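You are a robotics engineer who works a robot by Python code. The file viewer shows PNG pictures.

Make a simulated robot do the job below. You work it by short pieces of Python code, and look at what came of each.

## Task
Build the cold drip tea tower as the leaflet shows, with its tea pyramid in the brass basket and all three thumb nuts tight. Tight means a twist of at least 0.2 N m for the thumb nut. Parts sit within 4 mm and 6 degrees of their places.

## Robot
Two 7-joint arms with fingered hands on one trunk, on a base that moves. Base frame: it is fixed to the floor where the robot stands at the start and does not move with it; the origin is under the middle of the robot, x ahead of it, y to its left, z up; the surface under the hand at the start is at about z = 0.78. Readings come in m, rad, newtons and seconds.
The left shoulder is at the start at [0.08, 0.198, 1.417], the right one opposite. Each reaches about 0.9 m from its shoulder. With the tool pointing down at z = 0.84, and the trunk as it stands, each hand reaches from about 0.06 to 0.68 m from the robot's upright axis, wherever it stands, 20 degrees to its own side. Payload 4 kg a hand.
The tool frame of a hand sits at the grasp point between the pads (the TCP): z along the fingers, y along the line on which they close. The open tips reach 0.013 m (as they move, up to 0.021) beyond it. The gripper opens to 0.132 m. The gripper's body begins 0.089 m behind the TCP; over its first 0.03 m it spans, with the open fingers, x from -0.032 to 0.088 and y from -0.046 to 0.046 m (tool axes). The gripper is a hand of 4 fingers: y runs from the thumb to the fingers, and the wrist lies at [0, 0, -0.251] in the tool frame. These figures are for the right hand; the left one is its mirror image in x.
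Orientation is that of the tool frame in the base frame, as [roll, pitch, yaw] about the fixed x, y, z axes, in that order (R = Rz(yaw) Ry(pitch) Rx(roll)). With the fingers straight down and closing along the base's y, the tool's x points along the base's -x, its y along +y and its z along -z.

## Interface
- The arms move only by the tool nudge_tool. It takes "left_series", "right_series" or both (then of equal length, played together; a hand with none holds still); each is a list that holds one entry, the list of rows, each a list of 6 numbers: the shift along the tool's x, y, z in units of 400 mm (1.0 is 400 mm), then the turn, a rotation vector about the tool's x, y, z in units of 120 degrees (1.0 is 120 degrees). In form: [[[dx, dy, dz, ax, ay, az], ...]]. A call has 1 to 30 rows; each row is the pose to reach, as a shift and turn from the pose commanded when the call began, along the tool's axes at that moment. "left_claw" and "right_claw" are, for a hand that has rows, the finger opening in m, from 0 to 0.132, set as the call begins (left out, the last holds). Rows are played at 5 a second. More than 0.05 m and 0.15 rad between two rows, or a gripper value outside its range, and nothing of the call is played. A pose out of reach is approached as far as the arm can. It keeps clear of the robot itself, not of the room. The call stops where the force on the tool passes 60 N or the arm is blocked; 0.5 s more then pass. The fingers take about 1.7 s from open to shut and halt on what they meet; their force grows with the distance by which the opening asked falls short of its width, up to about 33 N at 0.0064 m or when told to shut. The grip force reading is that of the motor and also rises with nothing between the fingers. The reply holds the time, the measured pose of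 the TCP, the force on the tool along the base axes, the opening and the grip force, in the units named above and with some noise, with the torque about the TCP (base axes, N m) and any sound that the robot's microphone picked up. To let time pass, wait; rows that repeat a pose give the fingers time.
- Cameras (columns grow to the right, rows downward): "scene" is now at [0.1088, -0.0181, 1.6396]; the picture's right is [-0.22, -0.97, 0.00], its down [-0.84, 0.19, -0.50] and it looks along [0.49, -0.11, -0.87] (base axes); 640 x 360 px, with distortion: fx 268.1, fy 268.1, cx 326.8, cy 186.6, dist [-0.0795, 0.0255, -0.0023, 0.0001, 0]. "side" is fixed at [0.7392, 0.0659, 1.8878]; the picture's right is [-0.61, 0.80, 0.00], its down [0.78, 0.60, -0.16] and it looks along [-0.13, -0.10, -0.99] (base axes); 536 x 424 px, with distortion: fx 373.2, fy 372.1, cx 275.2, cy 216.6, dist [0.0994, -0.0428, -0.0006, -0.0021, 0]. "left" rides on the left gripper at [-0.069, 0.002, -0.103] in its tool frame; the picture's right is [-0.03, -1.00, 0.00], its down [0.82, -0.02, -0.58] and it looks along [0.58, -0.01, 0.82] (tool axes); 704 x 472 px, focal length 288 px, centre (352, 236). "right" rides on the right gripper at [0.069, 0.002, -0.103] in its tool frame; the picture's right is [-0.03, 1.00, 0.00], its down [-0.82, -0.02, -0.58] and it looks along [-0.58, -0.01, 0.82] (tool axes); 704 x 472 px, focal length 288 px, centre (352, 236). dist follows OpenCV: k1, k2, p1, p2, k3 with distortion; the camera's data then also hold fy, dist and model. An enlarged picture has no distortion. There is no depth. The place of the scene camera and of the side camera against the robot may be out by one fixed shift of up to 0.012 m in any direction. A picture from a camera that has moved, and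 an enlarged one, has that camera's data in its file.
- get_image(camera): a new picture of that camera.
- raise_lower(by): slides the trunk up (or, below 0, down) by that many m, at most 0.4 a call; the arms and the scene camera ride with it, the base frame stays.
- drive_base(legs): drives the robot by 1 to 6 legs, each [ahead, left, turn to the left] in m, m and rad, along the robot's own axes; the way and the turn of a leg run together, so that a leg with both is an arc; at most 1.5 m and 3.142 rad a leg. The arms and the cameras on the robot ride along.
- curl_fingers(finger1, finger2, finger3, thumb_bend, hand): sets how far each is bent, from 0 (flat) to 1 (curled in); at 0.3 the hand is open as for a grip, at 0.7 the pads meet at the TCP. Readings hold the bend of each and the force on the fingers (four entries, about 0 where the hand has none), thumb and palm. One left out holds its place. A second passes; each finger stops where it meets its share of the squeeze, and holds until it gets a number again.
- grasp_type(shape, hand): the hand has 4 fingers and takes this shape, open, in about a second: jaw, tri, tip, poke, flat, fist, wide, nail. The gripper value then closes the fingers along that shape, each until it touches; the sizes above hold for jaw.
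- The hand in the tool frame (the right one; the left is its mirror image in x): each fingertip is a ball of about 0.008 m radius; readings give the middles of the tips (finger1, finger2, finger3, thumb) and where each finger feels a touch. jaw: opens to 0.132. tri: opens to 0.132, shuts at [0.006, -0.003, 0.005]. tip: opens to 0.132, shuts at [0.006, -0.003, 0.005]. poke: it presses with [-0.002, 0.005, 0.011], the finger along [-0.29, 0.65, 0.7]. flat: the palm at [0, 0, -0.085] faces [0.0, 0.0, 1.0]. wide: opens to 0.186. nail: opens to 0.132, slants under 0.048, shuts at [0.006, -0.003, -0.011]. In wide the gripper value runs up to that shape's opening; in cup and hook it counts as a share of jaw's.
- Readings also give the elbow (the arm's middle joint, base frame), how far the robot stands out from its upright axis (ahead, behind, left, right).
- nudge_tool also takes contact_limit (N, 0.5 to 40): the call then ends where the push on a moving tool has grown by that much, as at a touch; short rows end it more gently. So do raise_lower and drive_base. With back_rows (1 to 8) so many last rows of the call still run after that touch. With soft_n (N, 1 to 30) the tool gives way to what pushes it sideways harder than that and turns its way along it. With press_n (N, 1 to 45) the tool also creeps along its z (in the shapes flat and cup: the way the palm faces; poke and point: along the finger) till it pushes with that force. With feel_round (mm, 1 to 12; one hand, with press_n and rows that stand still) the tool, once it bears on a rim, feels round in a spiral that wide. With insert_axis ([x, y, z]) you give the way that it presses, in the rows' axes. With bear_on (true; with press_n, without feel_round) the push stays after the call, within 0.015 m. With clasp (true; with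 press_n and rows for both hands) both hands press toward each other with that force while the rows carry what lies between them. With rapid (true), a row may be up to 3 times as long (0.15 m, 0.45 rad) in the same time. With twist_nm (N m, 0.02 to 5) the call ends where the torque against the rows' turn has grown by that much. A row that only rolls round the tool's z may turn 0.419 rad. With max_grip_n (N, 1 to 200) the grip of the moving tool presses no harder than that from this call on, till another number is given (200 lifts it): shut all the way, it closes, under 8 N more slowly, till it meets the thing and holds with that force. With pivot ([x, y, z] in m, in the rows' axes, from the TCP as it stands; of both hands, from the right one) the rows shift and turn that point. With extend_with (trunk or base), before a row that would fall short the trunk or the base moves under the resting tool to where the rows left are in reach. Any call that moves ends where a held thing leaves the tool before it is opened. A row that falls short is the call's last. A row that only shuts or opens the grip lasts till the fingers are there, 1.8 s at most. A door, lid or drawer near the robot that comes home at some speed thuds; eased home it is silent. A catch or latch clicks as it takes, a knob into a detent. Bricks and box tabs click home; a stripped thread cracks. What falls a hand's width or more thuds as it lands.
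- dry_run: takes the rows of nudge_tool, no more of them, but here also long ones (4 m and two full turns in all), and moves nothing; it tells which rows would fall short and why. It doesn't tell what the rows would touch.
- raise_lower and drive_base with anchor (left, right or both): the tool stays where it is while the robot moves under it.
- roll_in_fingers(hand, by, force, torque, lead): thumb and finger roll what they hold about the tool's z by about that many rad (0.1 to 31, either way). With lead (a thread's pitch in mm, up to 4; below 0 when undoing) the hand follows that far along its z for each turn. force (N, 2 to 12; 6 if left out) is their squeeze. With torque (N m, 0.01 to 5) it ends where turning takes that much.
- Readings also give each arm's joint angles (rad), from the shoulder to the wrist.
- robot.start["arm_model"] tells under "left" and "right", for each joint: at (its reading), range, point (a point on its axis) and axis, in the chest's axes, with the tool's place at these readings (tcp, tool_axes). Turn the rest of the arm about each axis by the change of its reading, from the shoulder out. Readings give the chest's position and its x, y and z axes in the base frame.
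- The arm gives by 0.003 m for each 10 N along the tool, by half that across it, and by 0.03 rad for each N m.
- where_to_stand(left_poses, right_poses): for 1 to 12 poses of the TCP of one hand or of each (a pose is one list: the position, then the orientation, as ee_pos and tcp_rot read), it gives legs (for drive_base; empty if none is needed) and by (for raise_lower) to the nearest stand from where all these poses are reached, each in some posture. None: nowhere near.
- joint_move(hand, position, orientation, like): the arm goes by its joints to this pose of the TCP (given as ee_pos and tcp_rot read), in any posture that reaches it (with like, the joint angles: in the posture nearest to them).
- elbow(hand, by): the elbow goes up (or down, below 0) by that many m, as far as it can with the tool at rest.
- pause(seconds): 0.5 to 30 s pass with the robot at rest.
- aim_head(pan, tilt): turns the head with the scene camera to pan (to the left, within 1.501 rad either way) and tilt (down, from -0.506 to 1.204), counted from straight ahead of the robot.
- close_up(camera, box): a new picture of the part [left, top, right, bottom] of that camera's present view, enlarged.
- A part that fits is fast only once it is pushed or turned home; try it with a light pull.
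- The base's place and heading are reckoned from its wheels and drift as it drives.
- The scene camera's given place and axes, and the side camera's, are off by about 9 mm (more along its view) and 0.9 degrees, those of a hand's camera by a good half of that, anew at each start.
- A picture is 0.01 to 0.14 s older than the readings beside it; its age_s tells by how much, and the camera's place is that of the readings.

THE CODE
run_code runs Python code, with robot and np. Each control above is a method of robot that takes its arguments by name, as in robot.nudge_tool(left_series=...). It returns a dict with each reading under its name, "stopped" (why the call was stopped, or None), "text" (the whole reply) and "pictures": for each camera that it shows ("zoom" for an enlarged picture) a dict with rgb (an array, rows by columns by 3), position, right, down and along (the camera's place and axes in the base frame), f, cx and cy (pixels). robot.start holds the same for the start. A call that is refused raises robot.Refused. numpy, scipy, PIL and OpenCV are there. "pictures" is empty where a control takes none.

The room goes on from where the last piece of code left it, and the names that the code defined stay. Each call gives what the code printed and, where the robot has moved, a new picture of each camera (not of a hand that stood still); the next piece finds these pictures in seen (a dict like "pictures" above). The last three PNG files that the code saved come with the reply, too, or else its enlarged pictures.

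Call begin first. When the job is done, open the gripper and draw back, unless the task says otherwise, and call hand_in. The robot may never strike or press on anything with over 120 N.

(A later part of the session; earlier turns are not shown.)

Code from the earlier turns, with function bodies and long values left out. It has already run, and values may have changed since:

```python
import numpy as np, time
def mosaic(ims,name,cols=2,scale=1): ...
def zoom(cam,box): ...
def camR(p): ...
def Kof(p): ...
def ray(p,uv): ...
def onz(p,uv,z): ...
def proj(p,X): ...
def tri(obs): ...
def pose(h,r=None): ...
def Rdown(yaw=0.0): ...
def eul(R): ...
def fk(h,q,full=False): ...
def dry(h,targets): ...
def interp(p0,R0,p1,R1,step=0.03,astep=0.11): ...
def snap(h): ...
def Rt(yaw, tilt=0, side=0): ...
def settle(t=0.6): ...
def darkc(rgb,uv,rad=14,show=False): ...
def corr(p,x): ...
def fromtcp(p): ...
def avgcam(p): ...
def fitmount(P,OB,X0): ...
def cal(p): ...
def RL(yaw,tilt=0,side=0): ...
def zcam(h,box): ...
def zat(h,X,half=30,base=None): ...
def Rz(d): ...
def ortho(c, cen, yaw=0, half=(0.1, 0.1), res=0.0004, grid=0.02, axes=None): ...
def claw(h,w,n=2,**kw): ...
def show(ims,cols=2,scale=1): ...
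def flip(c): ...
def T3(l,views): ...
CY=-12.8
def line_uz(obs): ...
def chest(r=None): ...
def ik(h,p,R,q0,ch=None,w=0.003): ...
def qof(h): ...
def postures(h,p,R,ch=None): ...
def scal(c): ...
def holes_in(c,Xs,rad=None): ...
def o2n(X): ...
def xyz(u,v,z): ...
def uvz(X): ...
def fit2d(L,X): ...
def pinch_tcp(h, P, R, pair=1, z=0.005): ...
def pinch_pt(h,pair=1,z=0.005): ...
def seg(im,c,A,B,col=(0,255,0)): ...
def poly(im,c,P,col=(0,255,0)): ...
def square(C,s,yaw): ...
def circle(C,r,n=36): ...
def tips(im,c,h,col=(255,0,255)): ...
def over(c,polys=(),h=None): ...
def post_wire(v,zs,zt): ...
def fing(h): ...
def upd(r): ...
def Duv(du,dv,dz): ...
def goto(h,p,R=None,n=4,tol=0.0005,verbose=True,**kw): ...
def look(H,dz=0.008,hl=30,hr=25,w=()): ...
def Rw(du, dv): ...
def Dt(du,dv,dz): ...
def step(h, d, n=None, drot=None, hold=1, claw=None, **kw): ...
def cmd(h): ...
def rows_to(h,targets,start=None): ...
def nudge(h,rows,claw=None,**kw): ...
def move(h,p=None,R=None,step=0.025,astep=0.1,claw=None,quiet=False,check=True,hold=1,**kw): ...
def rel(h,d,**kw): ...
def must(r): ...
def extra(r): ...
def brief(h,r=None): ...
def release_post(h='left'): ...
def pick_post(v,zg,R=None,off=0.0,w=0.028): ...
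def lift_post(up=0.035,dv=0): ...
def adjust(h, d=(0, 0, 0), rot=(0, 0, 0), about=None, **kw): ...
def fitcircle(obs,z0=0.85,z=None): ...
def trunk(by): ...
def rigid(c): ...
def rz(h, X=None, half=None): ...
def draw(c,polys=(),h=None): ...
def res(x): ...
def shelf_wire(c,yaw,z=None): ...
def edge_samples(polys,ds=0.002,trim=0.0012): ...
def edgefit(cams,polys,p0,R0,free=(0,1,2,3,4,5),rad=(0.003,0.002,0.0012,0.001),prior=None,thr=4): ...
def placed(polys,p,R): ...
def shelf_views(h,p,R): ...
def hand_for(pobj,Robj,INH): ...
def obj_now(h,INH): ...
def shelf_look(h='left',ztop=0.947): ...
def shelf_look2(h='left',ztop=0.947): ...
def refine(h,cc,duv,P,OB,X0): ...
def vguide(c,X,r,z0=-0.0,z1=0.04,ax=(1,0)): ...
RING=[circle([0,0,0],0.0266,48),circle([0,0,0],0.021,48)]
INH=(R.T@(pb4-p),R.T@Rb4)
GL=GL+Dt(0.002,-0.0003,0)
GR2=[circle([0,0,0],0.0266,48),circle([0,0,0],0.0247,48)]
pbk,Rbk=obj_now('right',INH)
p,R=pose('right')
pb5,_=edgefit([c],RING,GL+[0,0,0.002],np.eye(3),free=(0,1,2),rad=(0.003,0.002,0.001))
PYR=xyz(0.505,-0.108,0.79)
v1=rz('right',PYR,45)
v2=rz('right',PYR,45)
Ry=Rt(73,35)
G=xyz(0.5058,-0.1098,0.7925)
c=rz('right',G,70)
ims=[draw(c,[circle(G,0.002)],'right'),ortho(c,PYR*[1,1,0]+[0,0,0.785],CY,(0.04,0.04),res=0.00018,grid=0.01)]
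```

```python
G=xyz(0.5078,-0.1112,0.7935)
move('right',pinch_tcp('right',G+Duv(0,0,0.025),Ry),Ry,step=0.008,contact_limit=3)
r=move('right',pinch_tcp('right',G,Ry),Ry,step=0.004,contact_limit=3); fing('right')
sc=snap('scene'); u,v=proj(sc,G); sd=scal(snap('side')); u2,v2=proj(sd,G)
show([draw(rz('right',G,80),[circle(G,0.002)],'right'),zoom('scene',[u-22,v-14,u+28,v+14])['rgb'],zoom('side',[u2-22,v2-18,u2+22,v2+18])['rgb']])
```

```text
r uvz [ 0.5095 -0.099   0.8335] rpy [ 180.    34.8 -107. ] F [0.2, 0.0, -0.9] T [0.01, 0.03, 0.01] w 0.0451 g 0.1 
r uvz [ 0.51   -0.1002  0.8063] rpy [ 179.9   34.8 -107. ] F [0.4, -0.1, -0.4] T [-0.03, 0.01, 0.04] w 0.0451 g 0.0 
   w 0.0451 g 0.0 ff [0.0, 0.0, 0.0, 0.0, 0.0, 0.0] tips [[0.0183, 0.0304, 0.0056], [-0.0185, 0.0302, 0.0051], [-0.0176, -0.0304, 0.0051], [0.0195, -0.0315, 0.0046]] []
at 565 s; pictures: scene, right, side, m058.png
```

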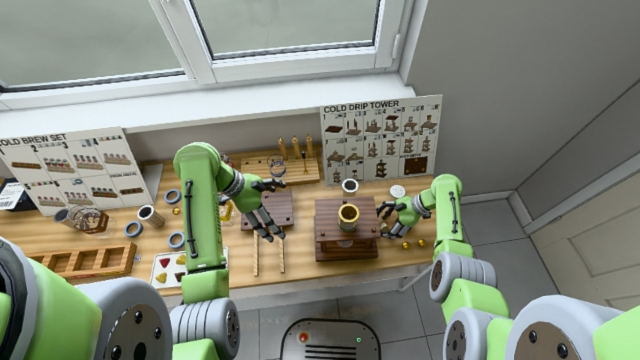

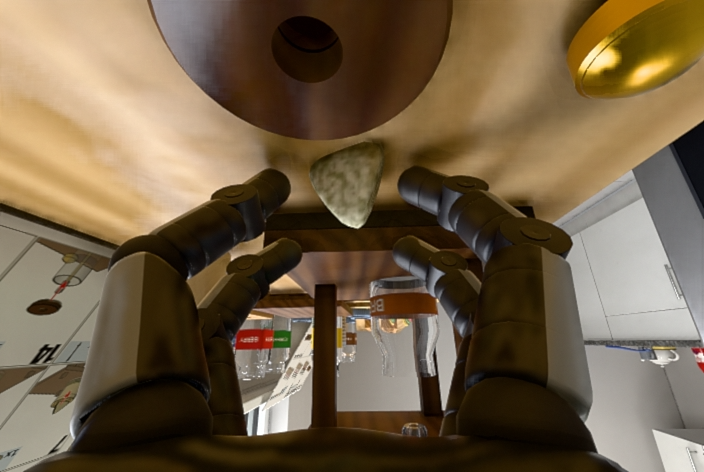

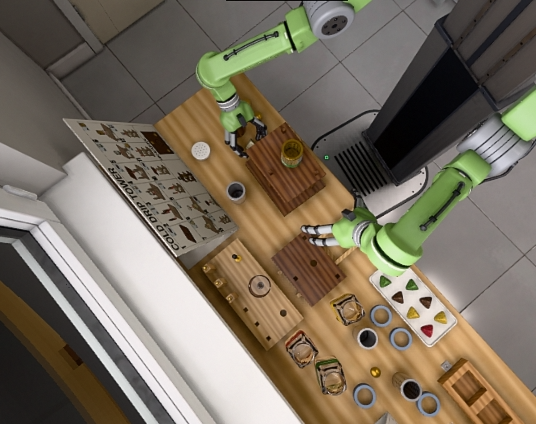

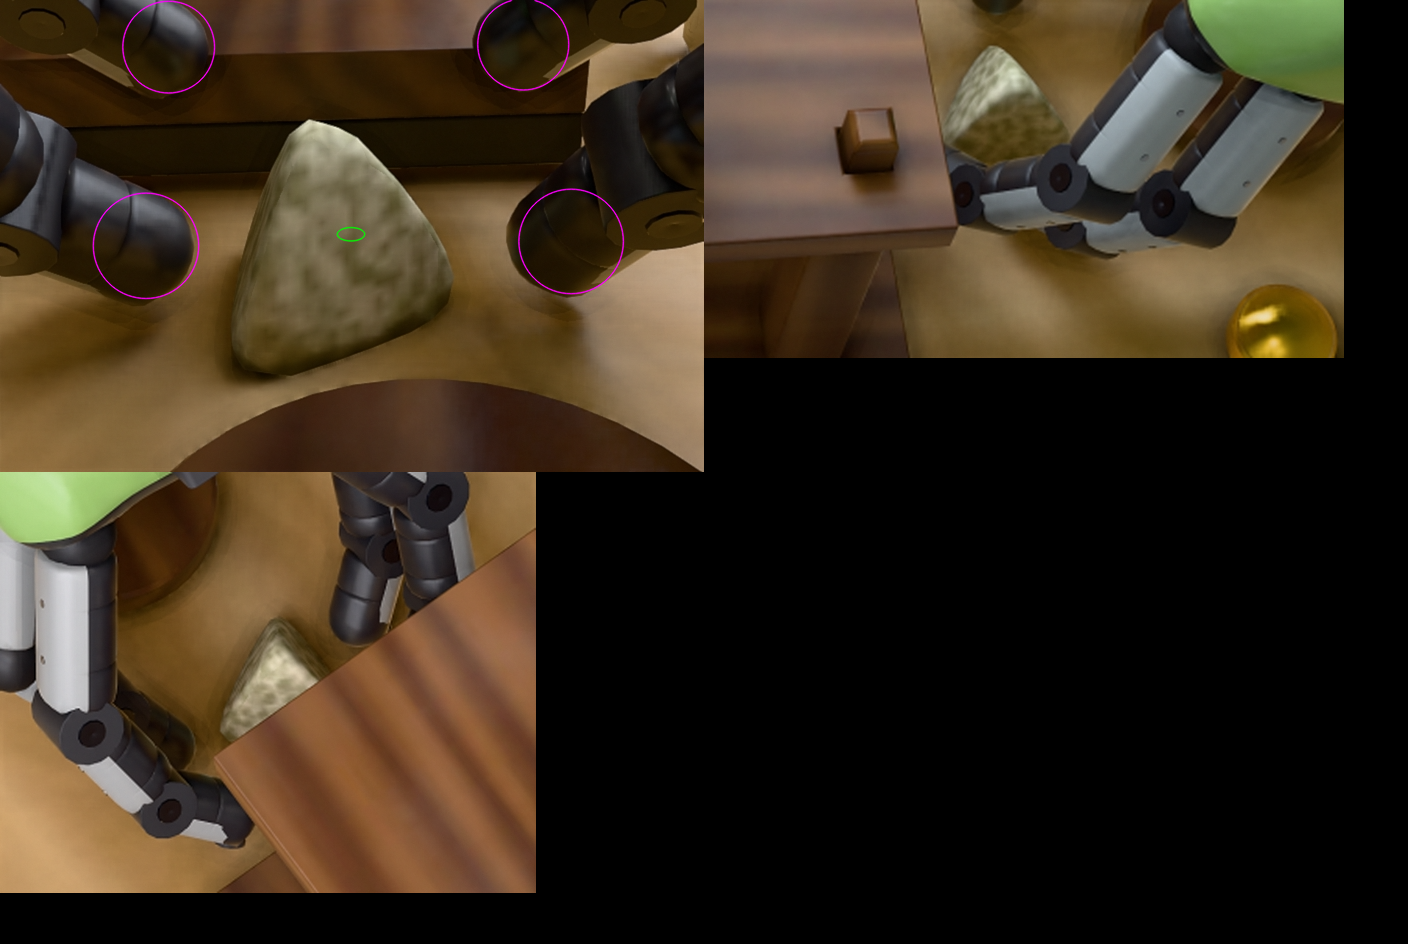

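```python
adjust('right',(-1,1.3,-0.8),contact_limit=3)
claw('right',0.012,8,max_grip_n=6); fing('right'); brief('right'); ims=[draw(rz('right',G,80),[],'right')]
rel('right',[0,0,0.015],step=0.003,hold=4); fing('right')
ims.append(draw(rz('right',G+[0,0,0.015],80),[],'right')); ims.append(zoom('side',[u2-22,v2-18,u2+22,v2+18])['rgb']); show(ims)
```

```text
r uvz [ 0.5075 -0.098   0.8052] rpy [ 179.9   34.8 -107. ] F [0.8, 1.0, 0.0] T [0.0, -0.03, 0.0] w 0.0451 g 0.0 
   w 0.0092 g 6.0 ff [0.1, 0.1, 0.2, 0.0, 0.0, 0.1] tips [[0.0183, 0.0068, 0.0019], [-0.0179, 0.0068, 0.0029], [-0.0175, -0.0075, 0.0031], [0.0186, -0.0092, 0.0034]] []
r uvz [ 0.5077 -0.0982  0.8052] rpy [ 179.9   34.8 -107. ] F [-0.1, 0.8, -0.1] T [0.0, 0.01, 0.01] w 0.0092 g 6.0 STOP stopped in row 5 (right hand): the held thing left the tool; the commanded 
r uvz [ 0.5077 -0.0986  0.8068] rpy [ 179.9   34.8 -107. ] F [0.9, -0.5, 0.3] T [0.01, -0.04, -0.04] w 0.0114 g 0.0 STOP stopped in row 3 (right hand): the held thing left the tool; the commanded 
   w 0.0114 g 0.0 ff [0.1, 0.0, 0.1, 0.0, 0.1, 0.1] tips [[0.0182, 0.0131, 0.0058], [-0.0177, 0.0127, 0.0048], [-0.0176, -0.0136, 0.0054], [0.0184, -0.0133, 0.0063]] []
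at 569 s; pictures: scene, right, side, m059.png
```

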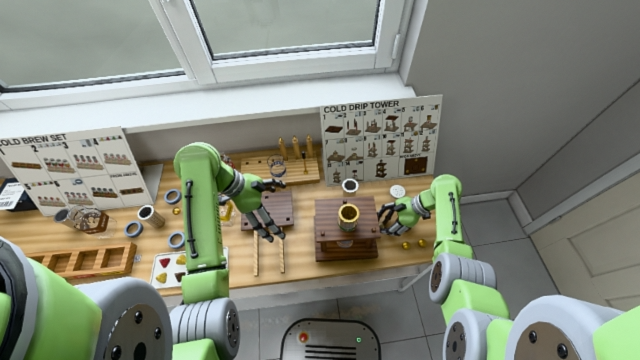

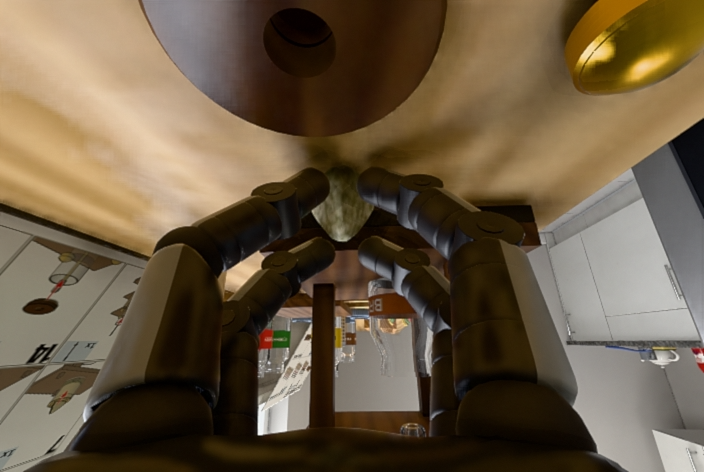

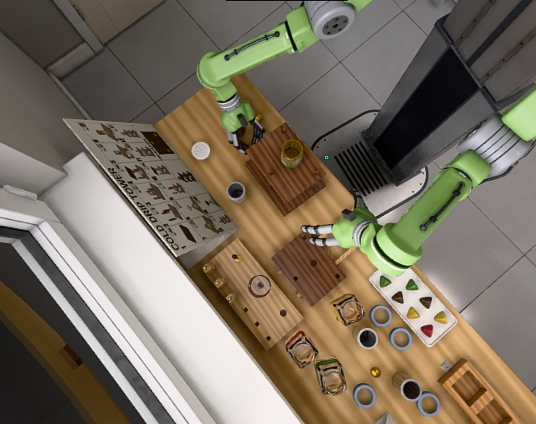

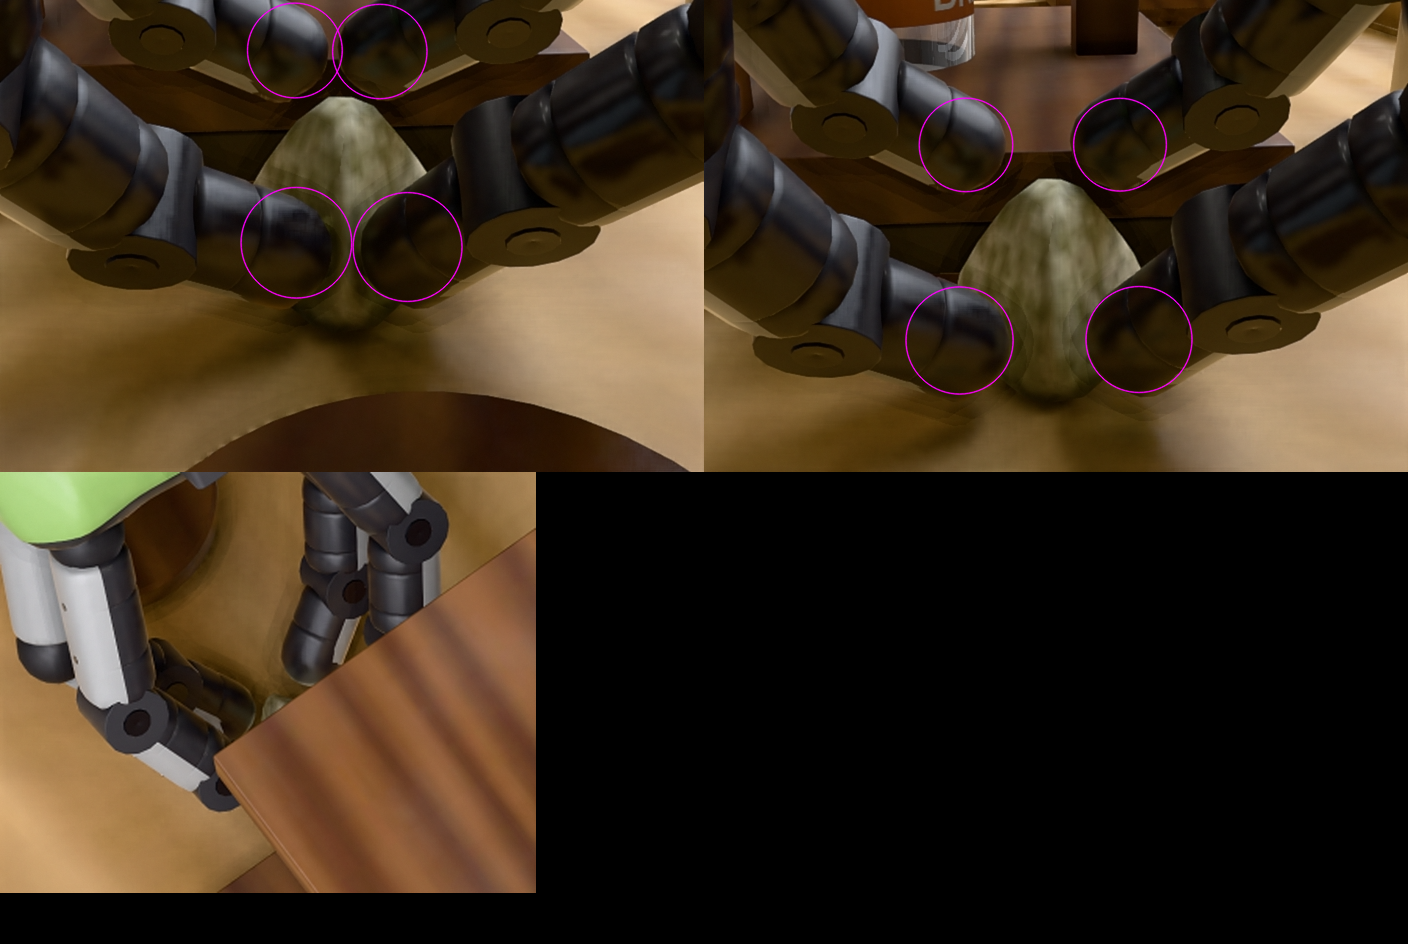

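```python
claw('right',0.045,5); must(rel('right',Duv(0,-0.01,0.05),step=0.008,contact_limit=3))
Rq=Rt(73); move('right',xyz(0.507,-0.115,0.86),Rq,step=0.01,claw=0.07); settle()
PYR=xyz(0.507,-0.09,0.79)
c=rz('right',PYR,70); v1=c
show([draw(c,[],'right'),ortho(c,PYR*[1,1,0]+[0,0,0.785],CY,(0.04,0.04),res=0.00018,grid=0.01)])
```

```text
r uvz [ 0.5076 -0.1083  0.857 ] rpy [ 180.    34.8 -107. ] F [0.2, 0.7, 0.3] T [-0.01, 0.01, -0.01] w 0.0441 g 0.1 
r uvz [ 0.5083 -0.1147  0.861 ] rpy [-179.8   -0.1 -107.2] F [-0.6, 1.0, -0.4] T [-0.01, 0.05, -0.05] w 0.0691 g 0.0
at 576 s; pictures: scene, right, side, m060.png
```

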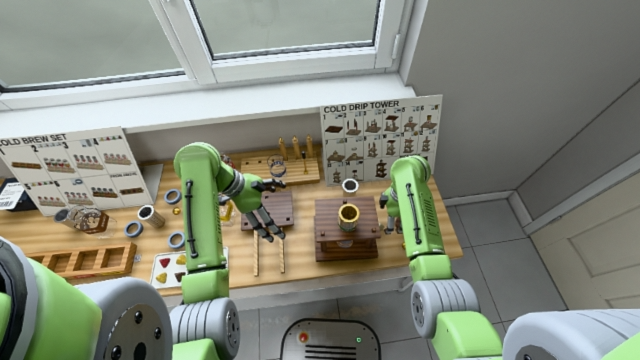

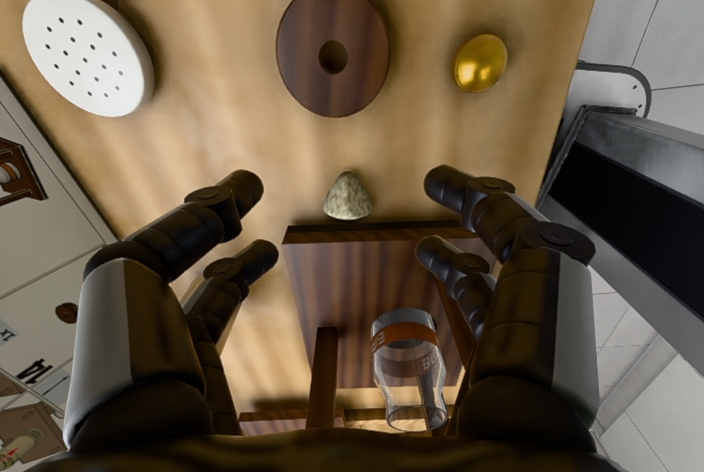

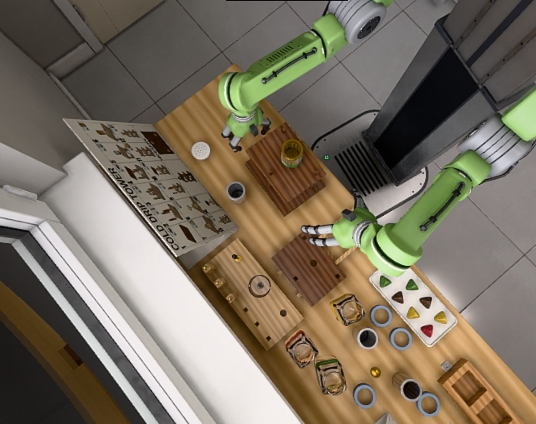

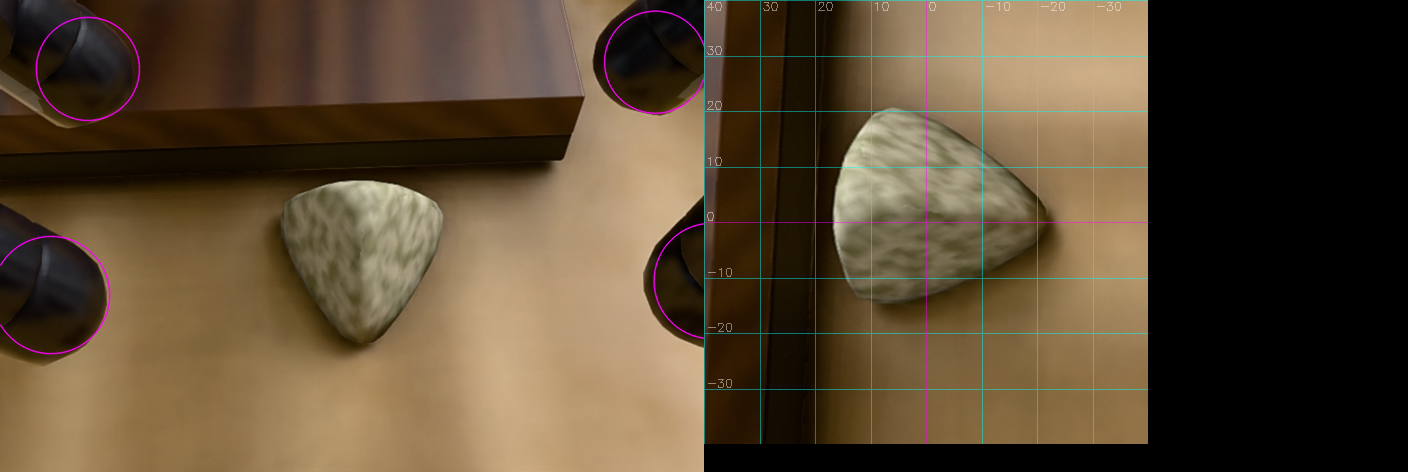

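```python
Rq=Rt(72); P0=xyz(0.5088,-0.0965,0)
move('right',P0+[0,0,0.85],Rq,step=0.01,claw=0.005,max_grip_n=6); claw('right',0.005,4)
r=move('right',P0+[0,0,0.8085],Rq,step=0.004,contact_limit=2.5); ims=[draw(rz('right',PYR,80),[],'right')]
if not r['stopped']:
    r=rel('right',Duv(-0.001,-0.017,0),step=0.002,contact_limit=3)
    c=rz('right',PYR+Duv(0,-0.017,0),80); ims.append(draw(c,[],'right'))
show(ims)
```

```text
r uvz [ 0.5083 -0.0959  0.8502] rpy [-180.    -0.2 -108.1] F [-0.1, 0.0, -0.2] T [0.0, -0.01, 0.0] w 0.0123 g 4.8 
r uvz [ 0.5093 -0.0943  0.8075] rpy [-180.    -0.2 -108.1] F [0.4, 0.2, 0.5] T [0.0, -0.01, -0.01] w 0.0053 g 0.1 
r uvz [ 0.5066 -0.1137  0.8098] rpy [-180.    -0.2 -108.1] F [-0.6, 0.5, -0.6] T [-0.01, 0.0, 0.01] w 0.0053 g 0.1
at 583 s; pictures: scene, right, side, m061.png
```

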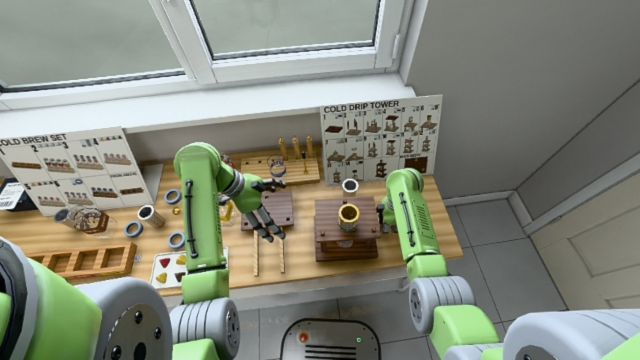

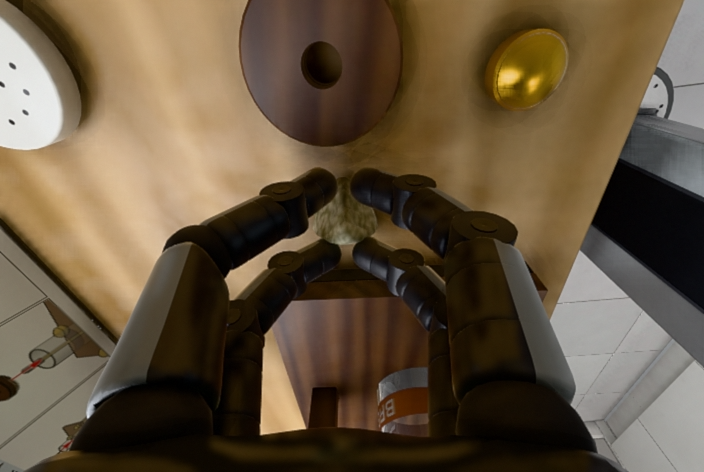

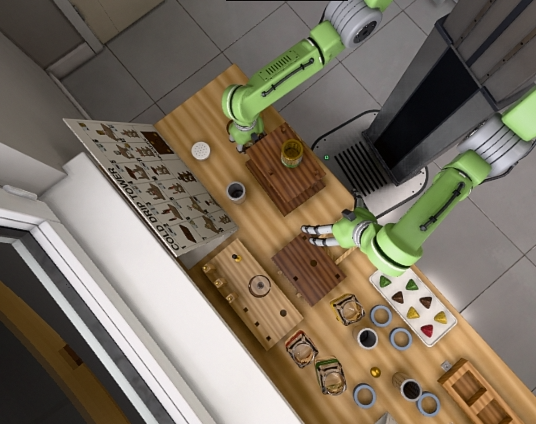

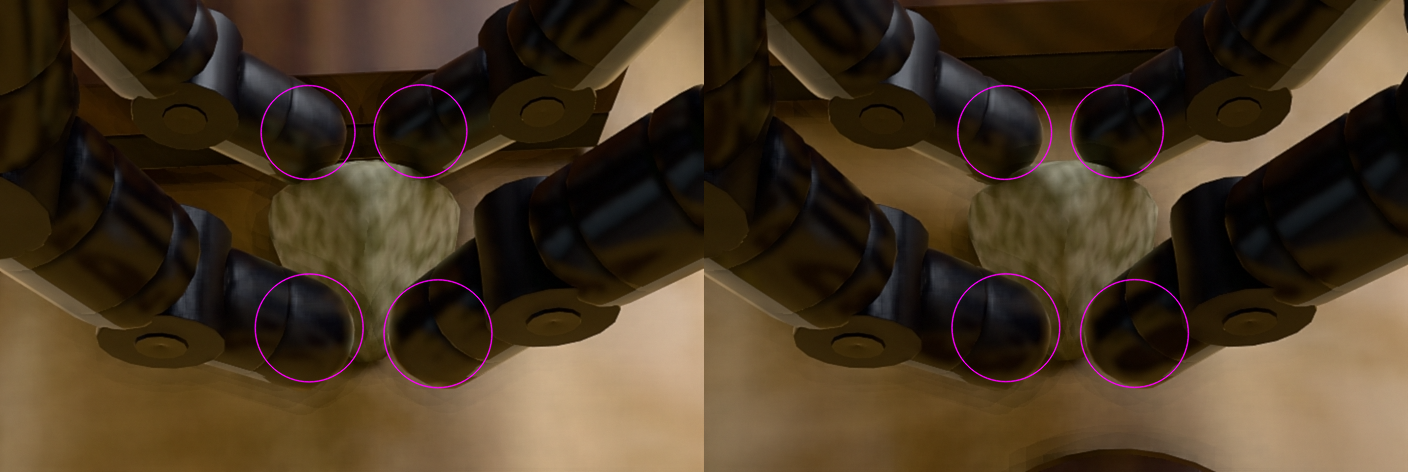

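```python
rel('right',Duv(0,0.003,0.0),quiet=True); rel('right',Duv(0,0,0.035),step=0.006,quiet=True); claw('right',0.05,6); settle()
PYR=xyz(0.508,-0.11,0.79); c=rz('right',PYR,70)
show([draw(c,[],'right'),ortho(c,PYR*[1,1,0]+[0,0,0.785],CY,(0.04,0.04),res=0.00018,grid=0.01)]); print(uvz(cmd('right')[0]))
```

```text
[ 0.5074 -0.11    0.8436]
at 588 s; pictures: scene, right, side, m062.png
```

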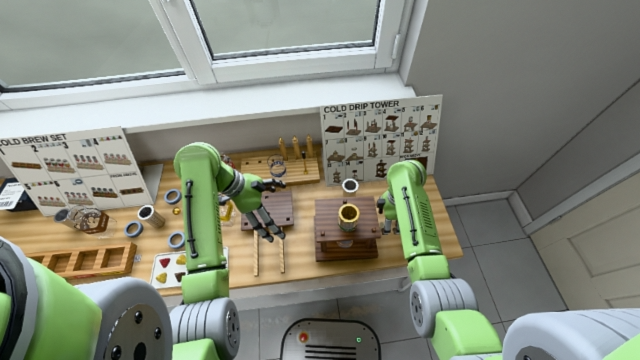

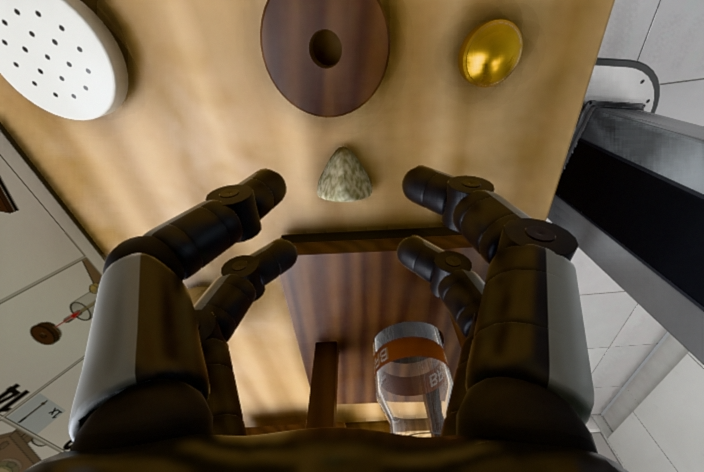

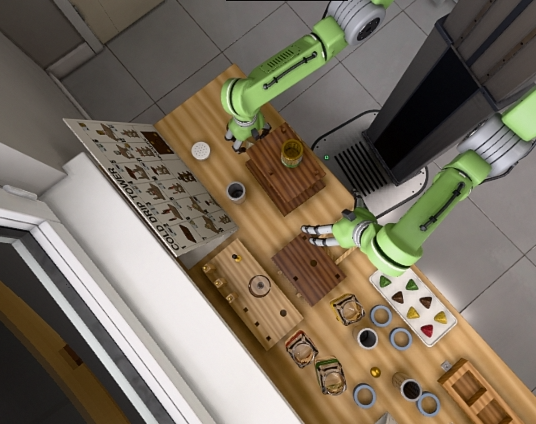

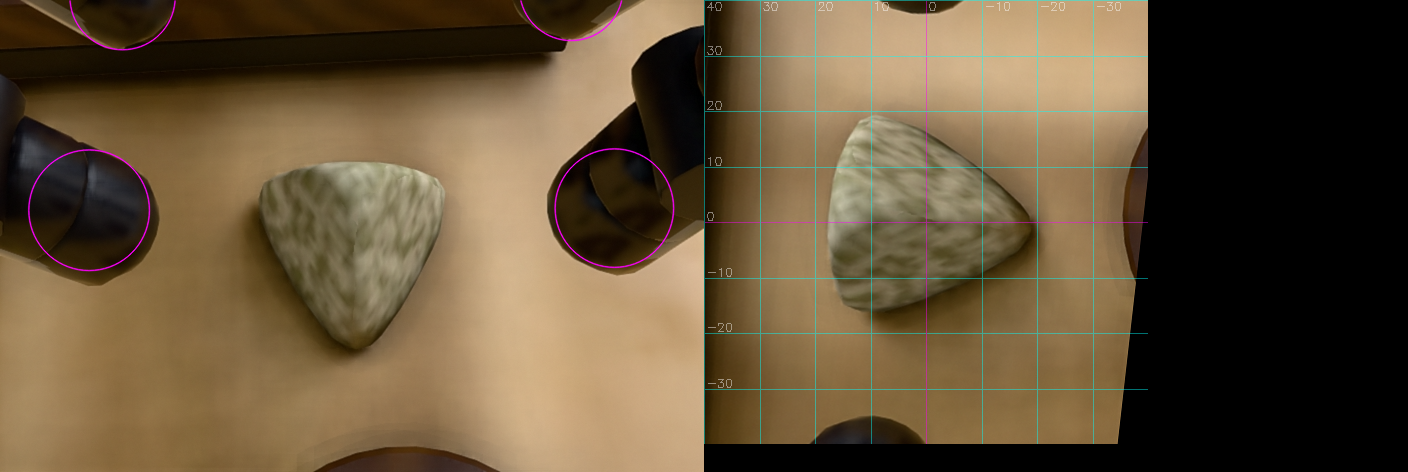

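```python
Rq=Rt(72.5); P0=xyz(0.5088,-0.1052,0)
move('right',P0+[0,0,0.83],Rq,step=0.008,claw=0.026,hold=4)
r=move('right',P0+[0,0,0.790],Rq,step=0.002,contact_limit=2.5); print(uvz(pose('right')[0])); fing('right')
rel('right',[0,0,0.001],quiet=True)
ims=[draw(rz('right',PYR,80),[],'right')]
claw('right',0.003,8,max_grip_n=4); fing('right'); brief('right')
ims.append(draw(rz('right',PYR,80),[],'right')); show(ims)
```

```text
r uvz [ 0.5092 -0.105   0.8304] rpy [ 179.9   -0.1 -107.5] F [0.5, -0.4, 0.5] T [0.02, -0.01, 0.0] w 0.0235 g 0.1 
r uvz [ 0.5103 -0.1065  0.7949] rpy [ 179.8   -0.1 -107.5] F [0.0, 0.2, 0.9] T [0.0, -0.03, 0.01] w 0.0249 g 0.1 STOP stopped in row 21 (right hand): the force on the tool changed by as much as
[ 0.5103 -0.1065  0.7949]
   w 0.0249 g 0.1 ff [0.1, 0.1, 0.0, 0.0, 0.0, 0.1] tips [[0.0178, 0.0214, 0.0062], [-0.0181, 0.0204, 0.0051], [-0.0177, -0.021, 0.0052], [0.0192, -0.0192, 0.0048]] []
   w 0.004 g 3.0 ff [1.0, 0.0, 0.0, 0.1, 1.0, 0.0] tips [[0.0181, 0.0058, 0.0038], [-0.0183, 0.0071, 0.0038], [-0.0178, -0.0079, 0.0041], [0.019, -0.0072, 0.0045]] [('right_touch', [[0.0152, -0.0001, 0.0061], None, None, [0.0153, -0.0021, 0.0067]])]
r uvz [ 0.5101 -0.1063  0.7953] rpy [ 179.9   -0.1 -107.5] F [-0.1, 0.0, 0.2] T [0.03, 0.03, -0.02] w 0.004 g 3.0
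at 597 s; pictures: scene, right, side, m063.png
```

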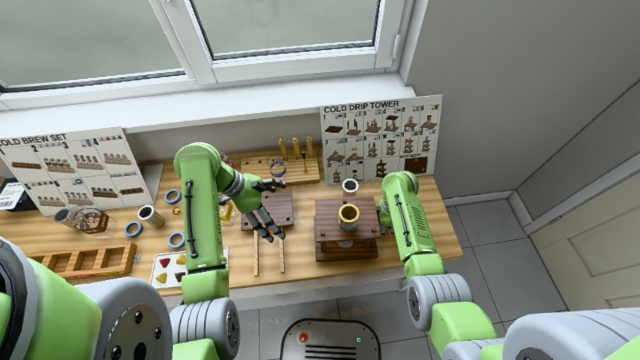

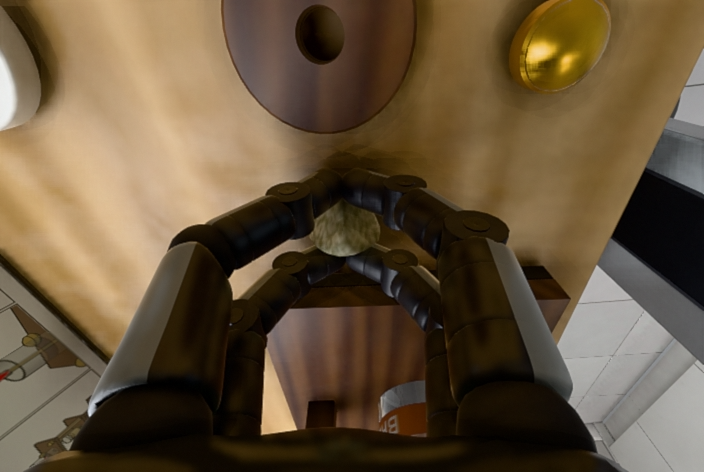

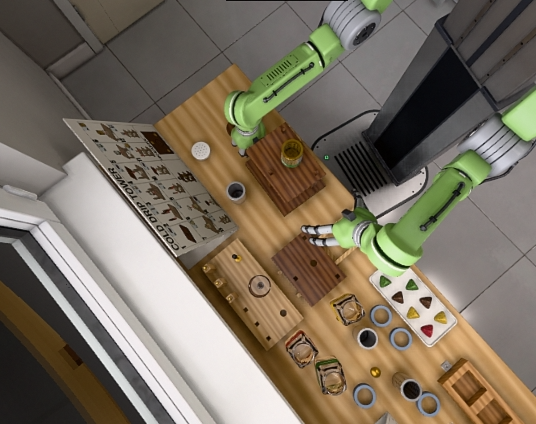

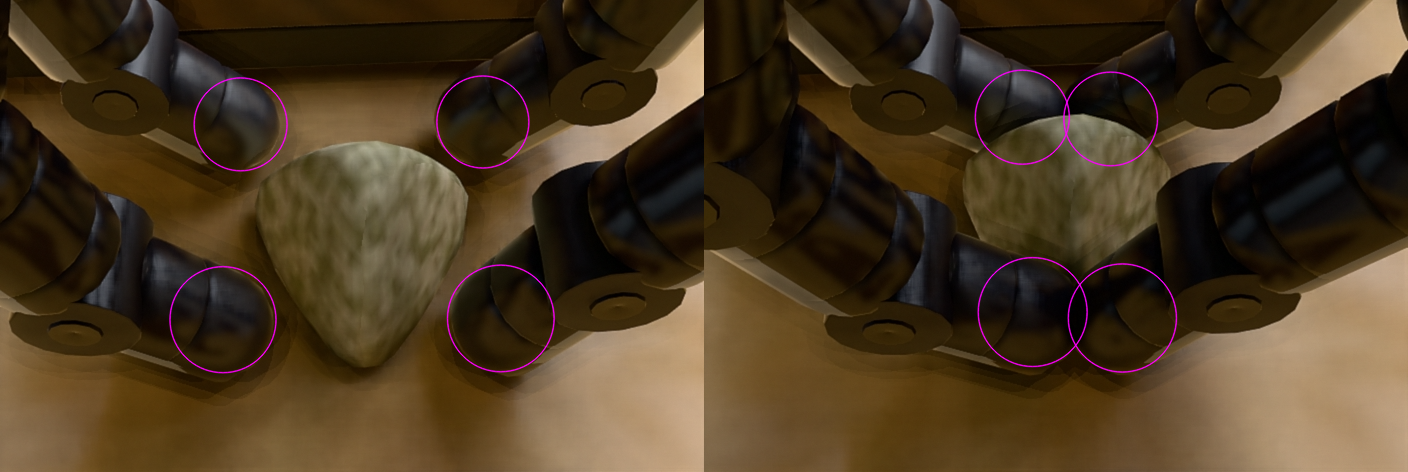

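```python
rel('right',[0,0,0.009],step=0.002,hold=2); fing('right'); p,R=cmd('right')
ims=[rz('right',p,80)['rgb']]
settle(3.0); fing('right'); ims.append(rz('right',p,80)['rgb'])
sc=snap('scene'); u,v=proj(sc,p)
ims.append(zoom('scene',[u-22,v-14,u+28,v+14])['rgb']); show(ims)
```

```text
r uvz [ 0.5085 -0.1062  0.8045] rpy [ 179.8   -0.1 -107.5] F [0.3, -0.2, -0.6] T [0.0, -0.01, -0.01] w 0.0035 g 2.8 
   w 0.0035 g 2.8 ff [1.0, 0.1, 0.0, 0.1, 0.9, 0.0] tips [[0.0181, 0.0058, 0.0038], [-0.0183, 0.0071, 0.0038], [-0.0178, -0.0079, 0.0041], [0.019, -0.0072, 0.0045]] [('right_touch', [[0.0144, -0.0002, 0.0063], None, None, [0.0156, -0.0026, 0.0056]])]
   w 0.0035 g 2.5 ff [0.9, 0.1, 0.0, 0.0, 0.9, 0.1] tips [[0.0181, 0.0058, 0.0038], [-0.0183, 0.0071, 0.0038], [-0.0178, -0.0079, 0.0041], [0.019, -0.0072, 0.0045]] [('right_touch', [[0.0145, 0.0002, 0.0068], None, None, [0.0153, -0.0012, 0.0065]])]
at 602 s; pictures: scene, right, side, m064.png
```

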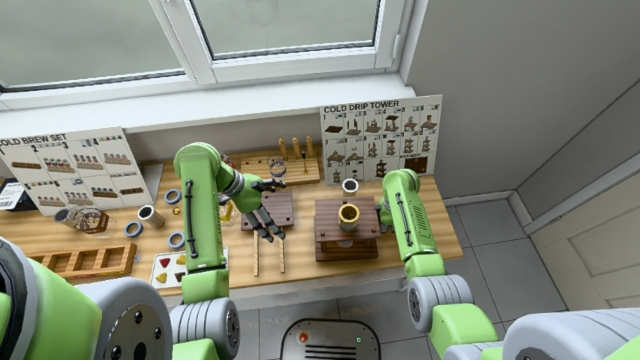

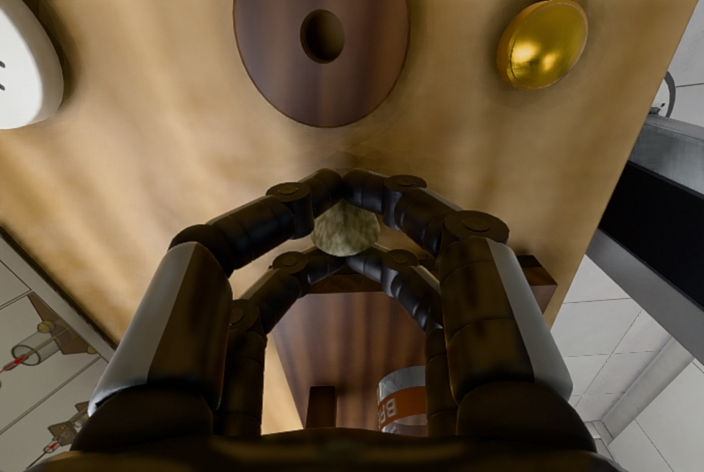

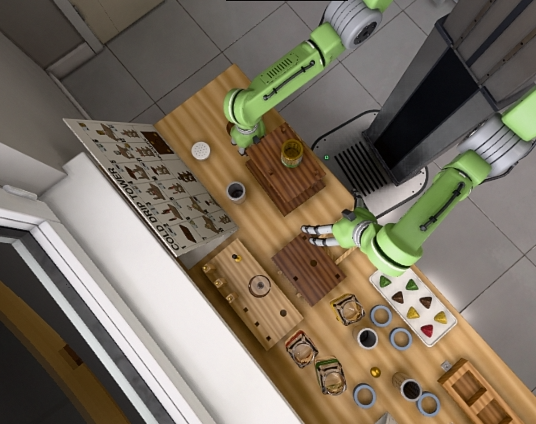

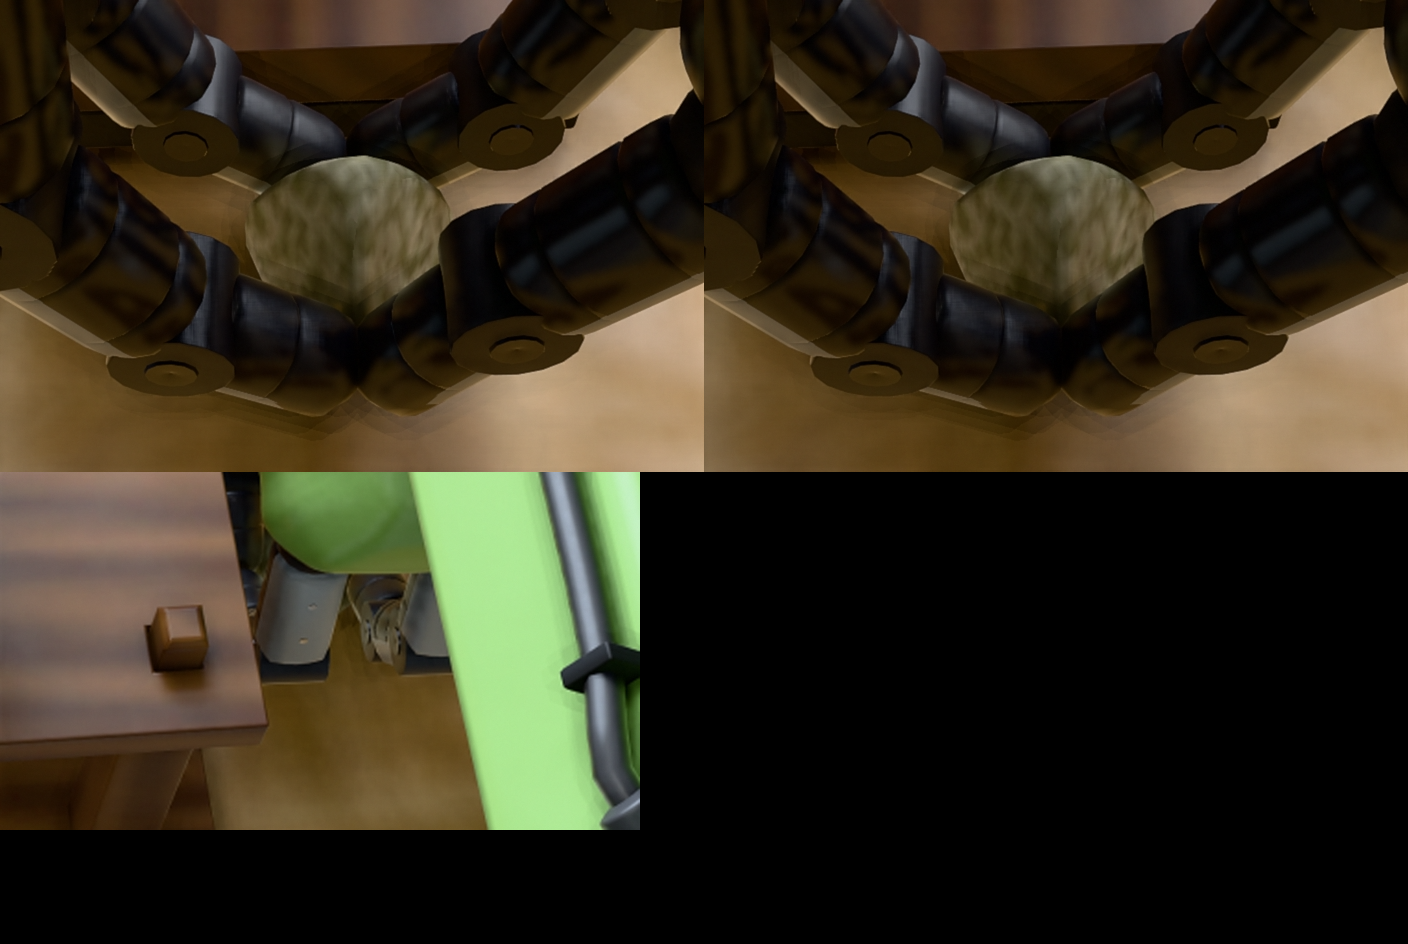

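```python
BK=pb5.copy(); print(uvz(BK))
def curve(h,pts,step=0.015,**kw):
    p0,R0=cmd(h); W=[]
    for p,R in pts: W+=interp(p0,R0,np.array(p),R,step,0.08); p0,R0=np.array(p),R
    d=dry(h,W[::max(1,len(W)//14)]+[W[-1]])
    if 'every row is in reach' not in d: raise RuntimeError(d)
    W=W+[W[-1]]
    while W:
        w,W=W[:30],W[30:]; r=nudge(h,rows_to(h,w),**kw); extra(r)
        if r['stopped']: break
    brief(h); return r
K=BK*[1,1,0]+Rq[:,0]*0.002
must(curve('right',[(xyz(0.507,-0.112,0.83),Rq),(xyz(0.50,-0.125,0.90),Rq),(xyz(0.495,-0.12,1.0),Rq),(xyz(0.49,-0.08,1.04),Rq),(K+[0,0,1.04],Rq),(K+[0,0,1.026],Rq)])); fing('right')
c=rz('right',BK,80); pb6,_=edgefit([c],RING,BK,np.eye(3),free=(0,1),rad=(0.002,0.001))
show([draw(c,placed(RING,BK,np.eye(3))),rz('left',BK+[0,0,0.01],45)['rgb']])
```

```text
[0.4747 0.0337 1.0053]
r uvz [0.476  0.0078 1.0402] rpy [-180.     0.1 -107.5] F [-0.3, 0.7, 0.0] T [-0.01, 0.01, -0.02] w 0.0033 g 0.0 STOP stopped in row 26 (right hand): the held thing left the tool; the commanded
Traceback (most recent call last):
  File "code87", line 13, in <module>
    must(curve('right',[(xyz(0.507,-0.112,0.83),Rq),(xyz(0.50,-0.125,0.90),Rq),(xyz(0.495,-0.12,1.0),Rq),(xyz(0.49,-0.08,1.04),Rq),(K+[0,0,1.04],Rq),(K+[0,0,1.026],Rq)])); fing('right')
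    ~~~~^^^^^^^^^^^^^^^^^^^^^^^^^^^^^^^^^^^^^^^^^^^^^^^^^^^^^^^^^^^^^^^^^^^^^^^^^^^^^^^^^^^^^^^^^^^^^^^^^^^^^^^^^^^^^^^^^^^^^^^^^^^^^^^^^^^^^^^^^^^^^^^^^^^^^^^^^^^^^^^^^^
  File "code36", line 36, in must
    if r['stopped']: raise RuntimeError(r['stopped'])
                     ^^^^^^^^^^^^^^^^^^^^^^^^^^^^^^^^
RuntimeError: stopped in row 26 (right hand): the held thing left the tool; the commanded pose is now the measured one
at 607 s; pictures: scene, right, side
```

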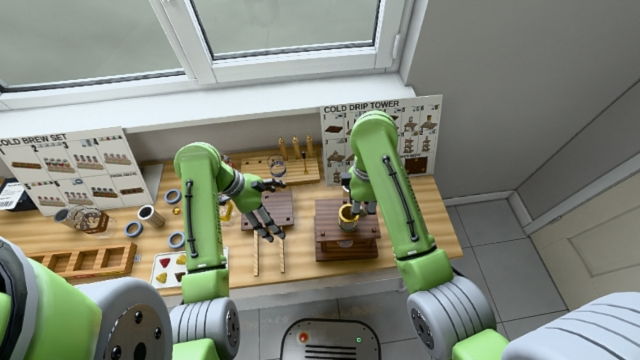

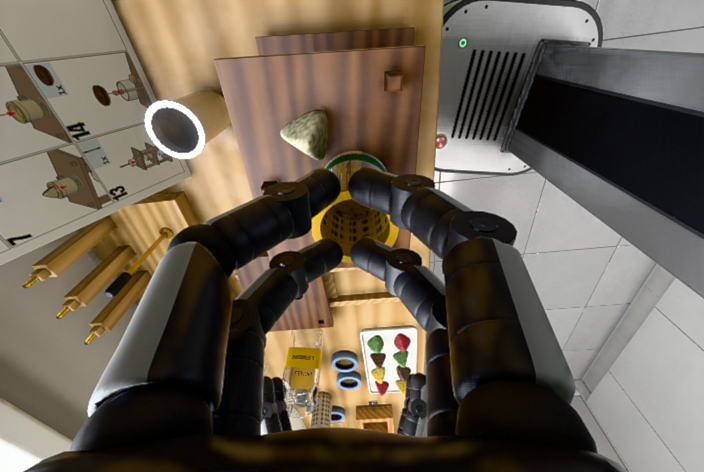

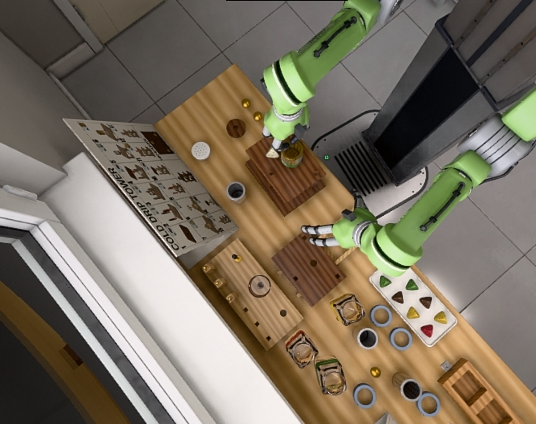

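```python
move('right',xyz(0.505,-0.03,1.035),Rq,claw=0.07,hold=4); settle()
PYR=xyz(0.51,-0.01,0.9395); c=rz('right',PYR,90)
sd=scal(snap('side')); u2,v2=proj(sd,PYR)
show([draw(c,[],'right'),ortho(c,PYR,CY,(0.06,0.06),res=0.00025,grid=0.01),zoom('side',[u2-30,v2-24,u2+30,v2+24])['rgb'],rz('left',PYR+[0,0,0.01],45)['rgb']])
```

```text
r uvz [ 0.5043 -0.0303  1.0327] rpy [-180.     0.1 -107.5] F [0.5, -0.5, -0.4] T [0.01, 0.03, 0.01] w 0.0694 g 0.0
at 609 s; pictures: scene, right, side, m065.png
```

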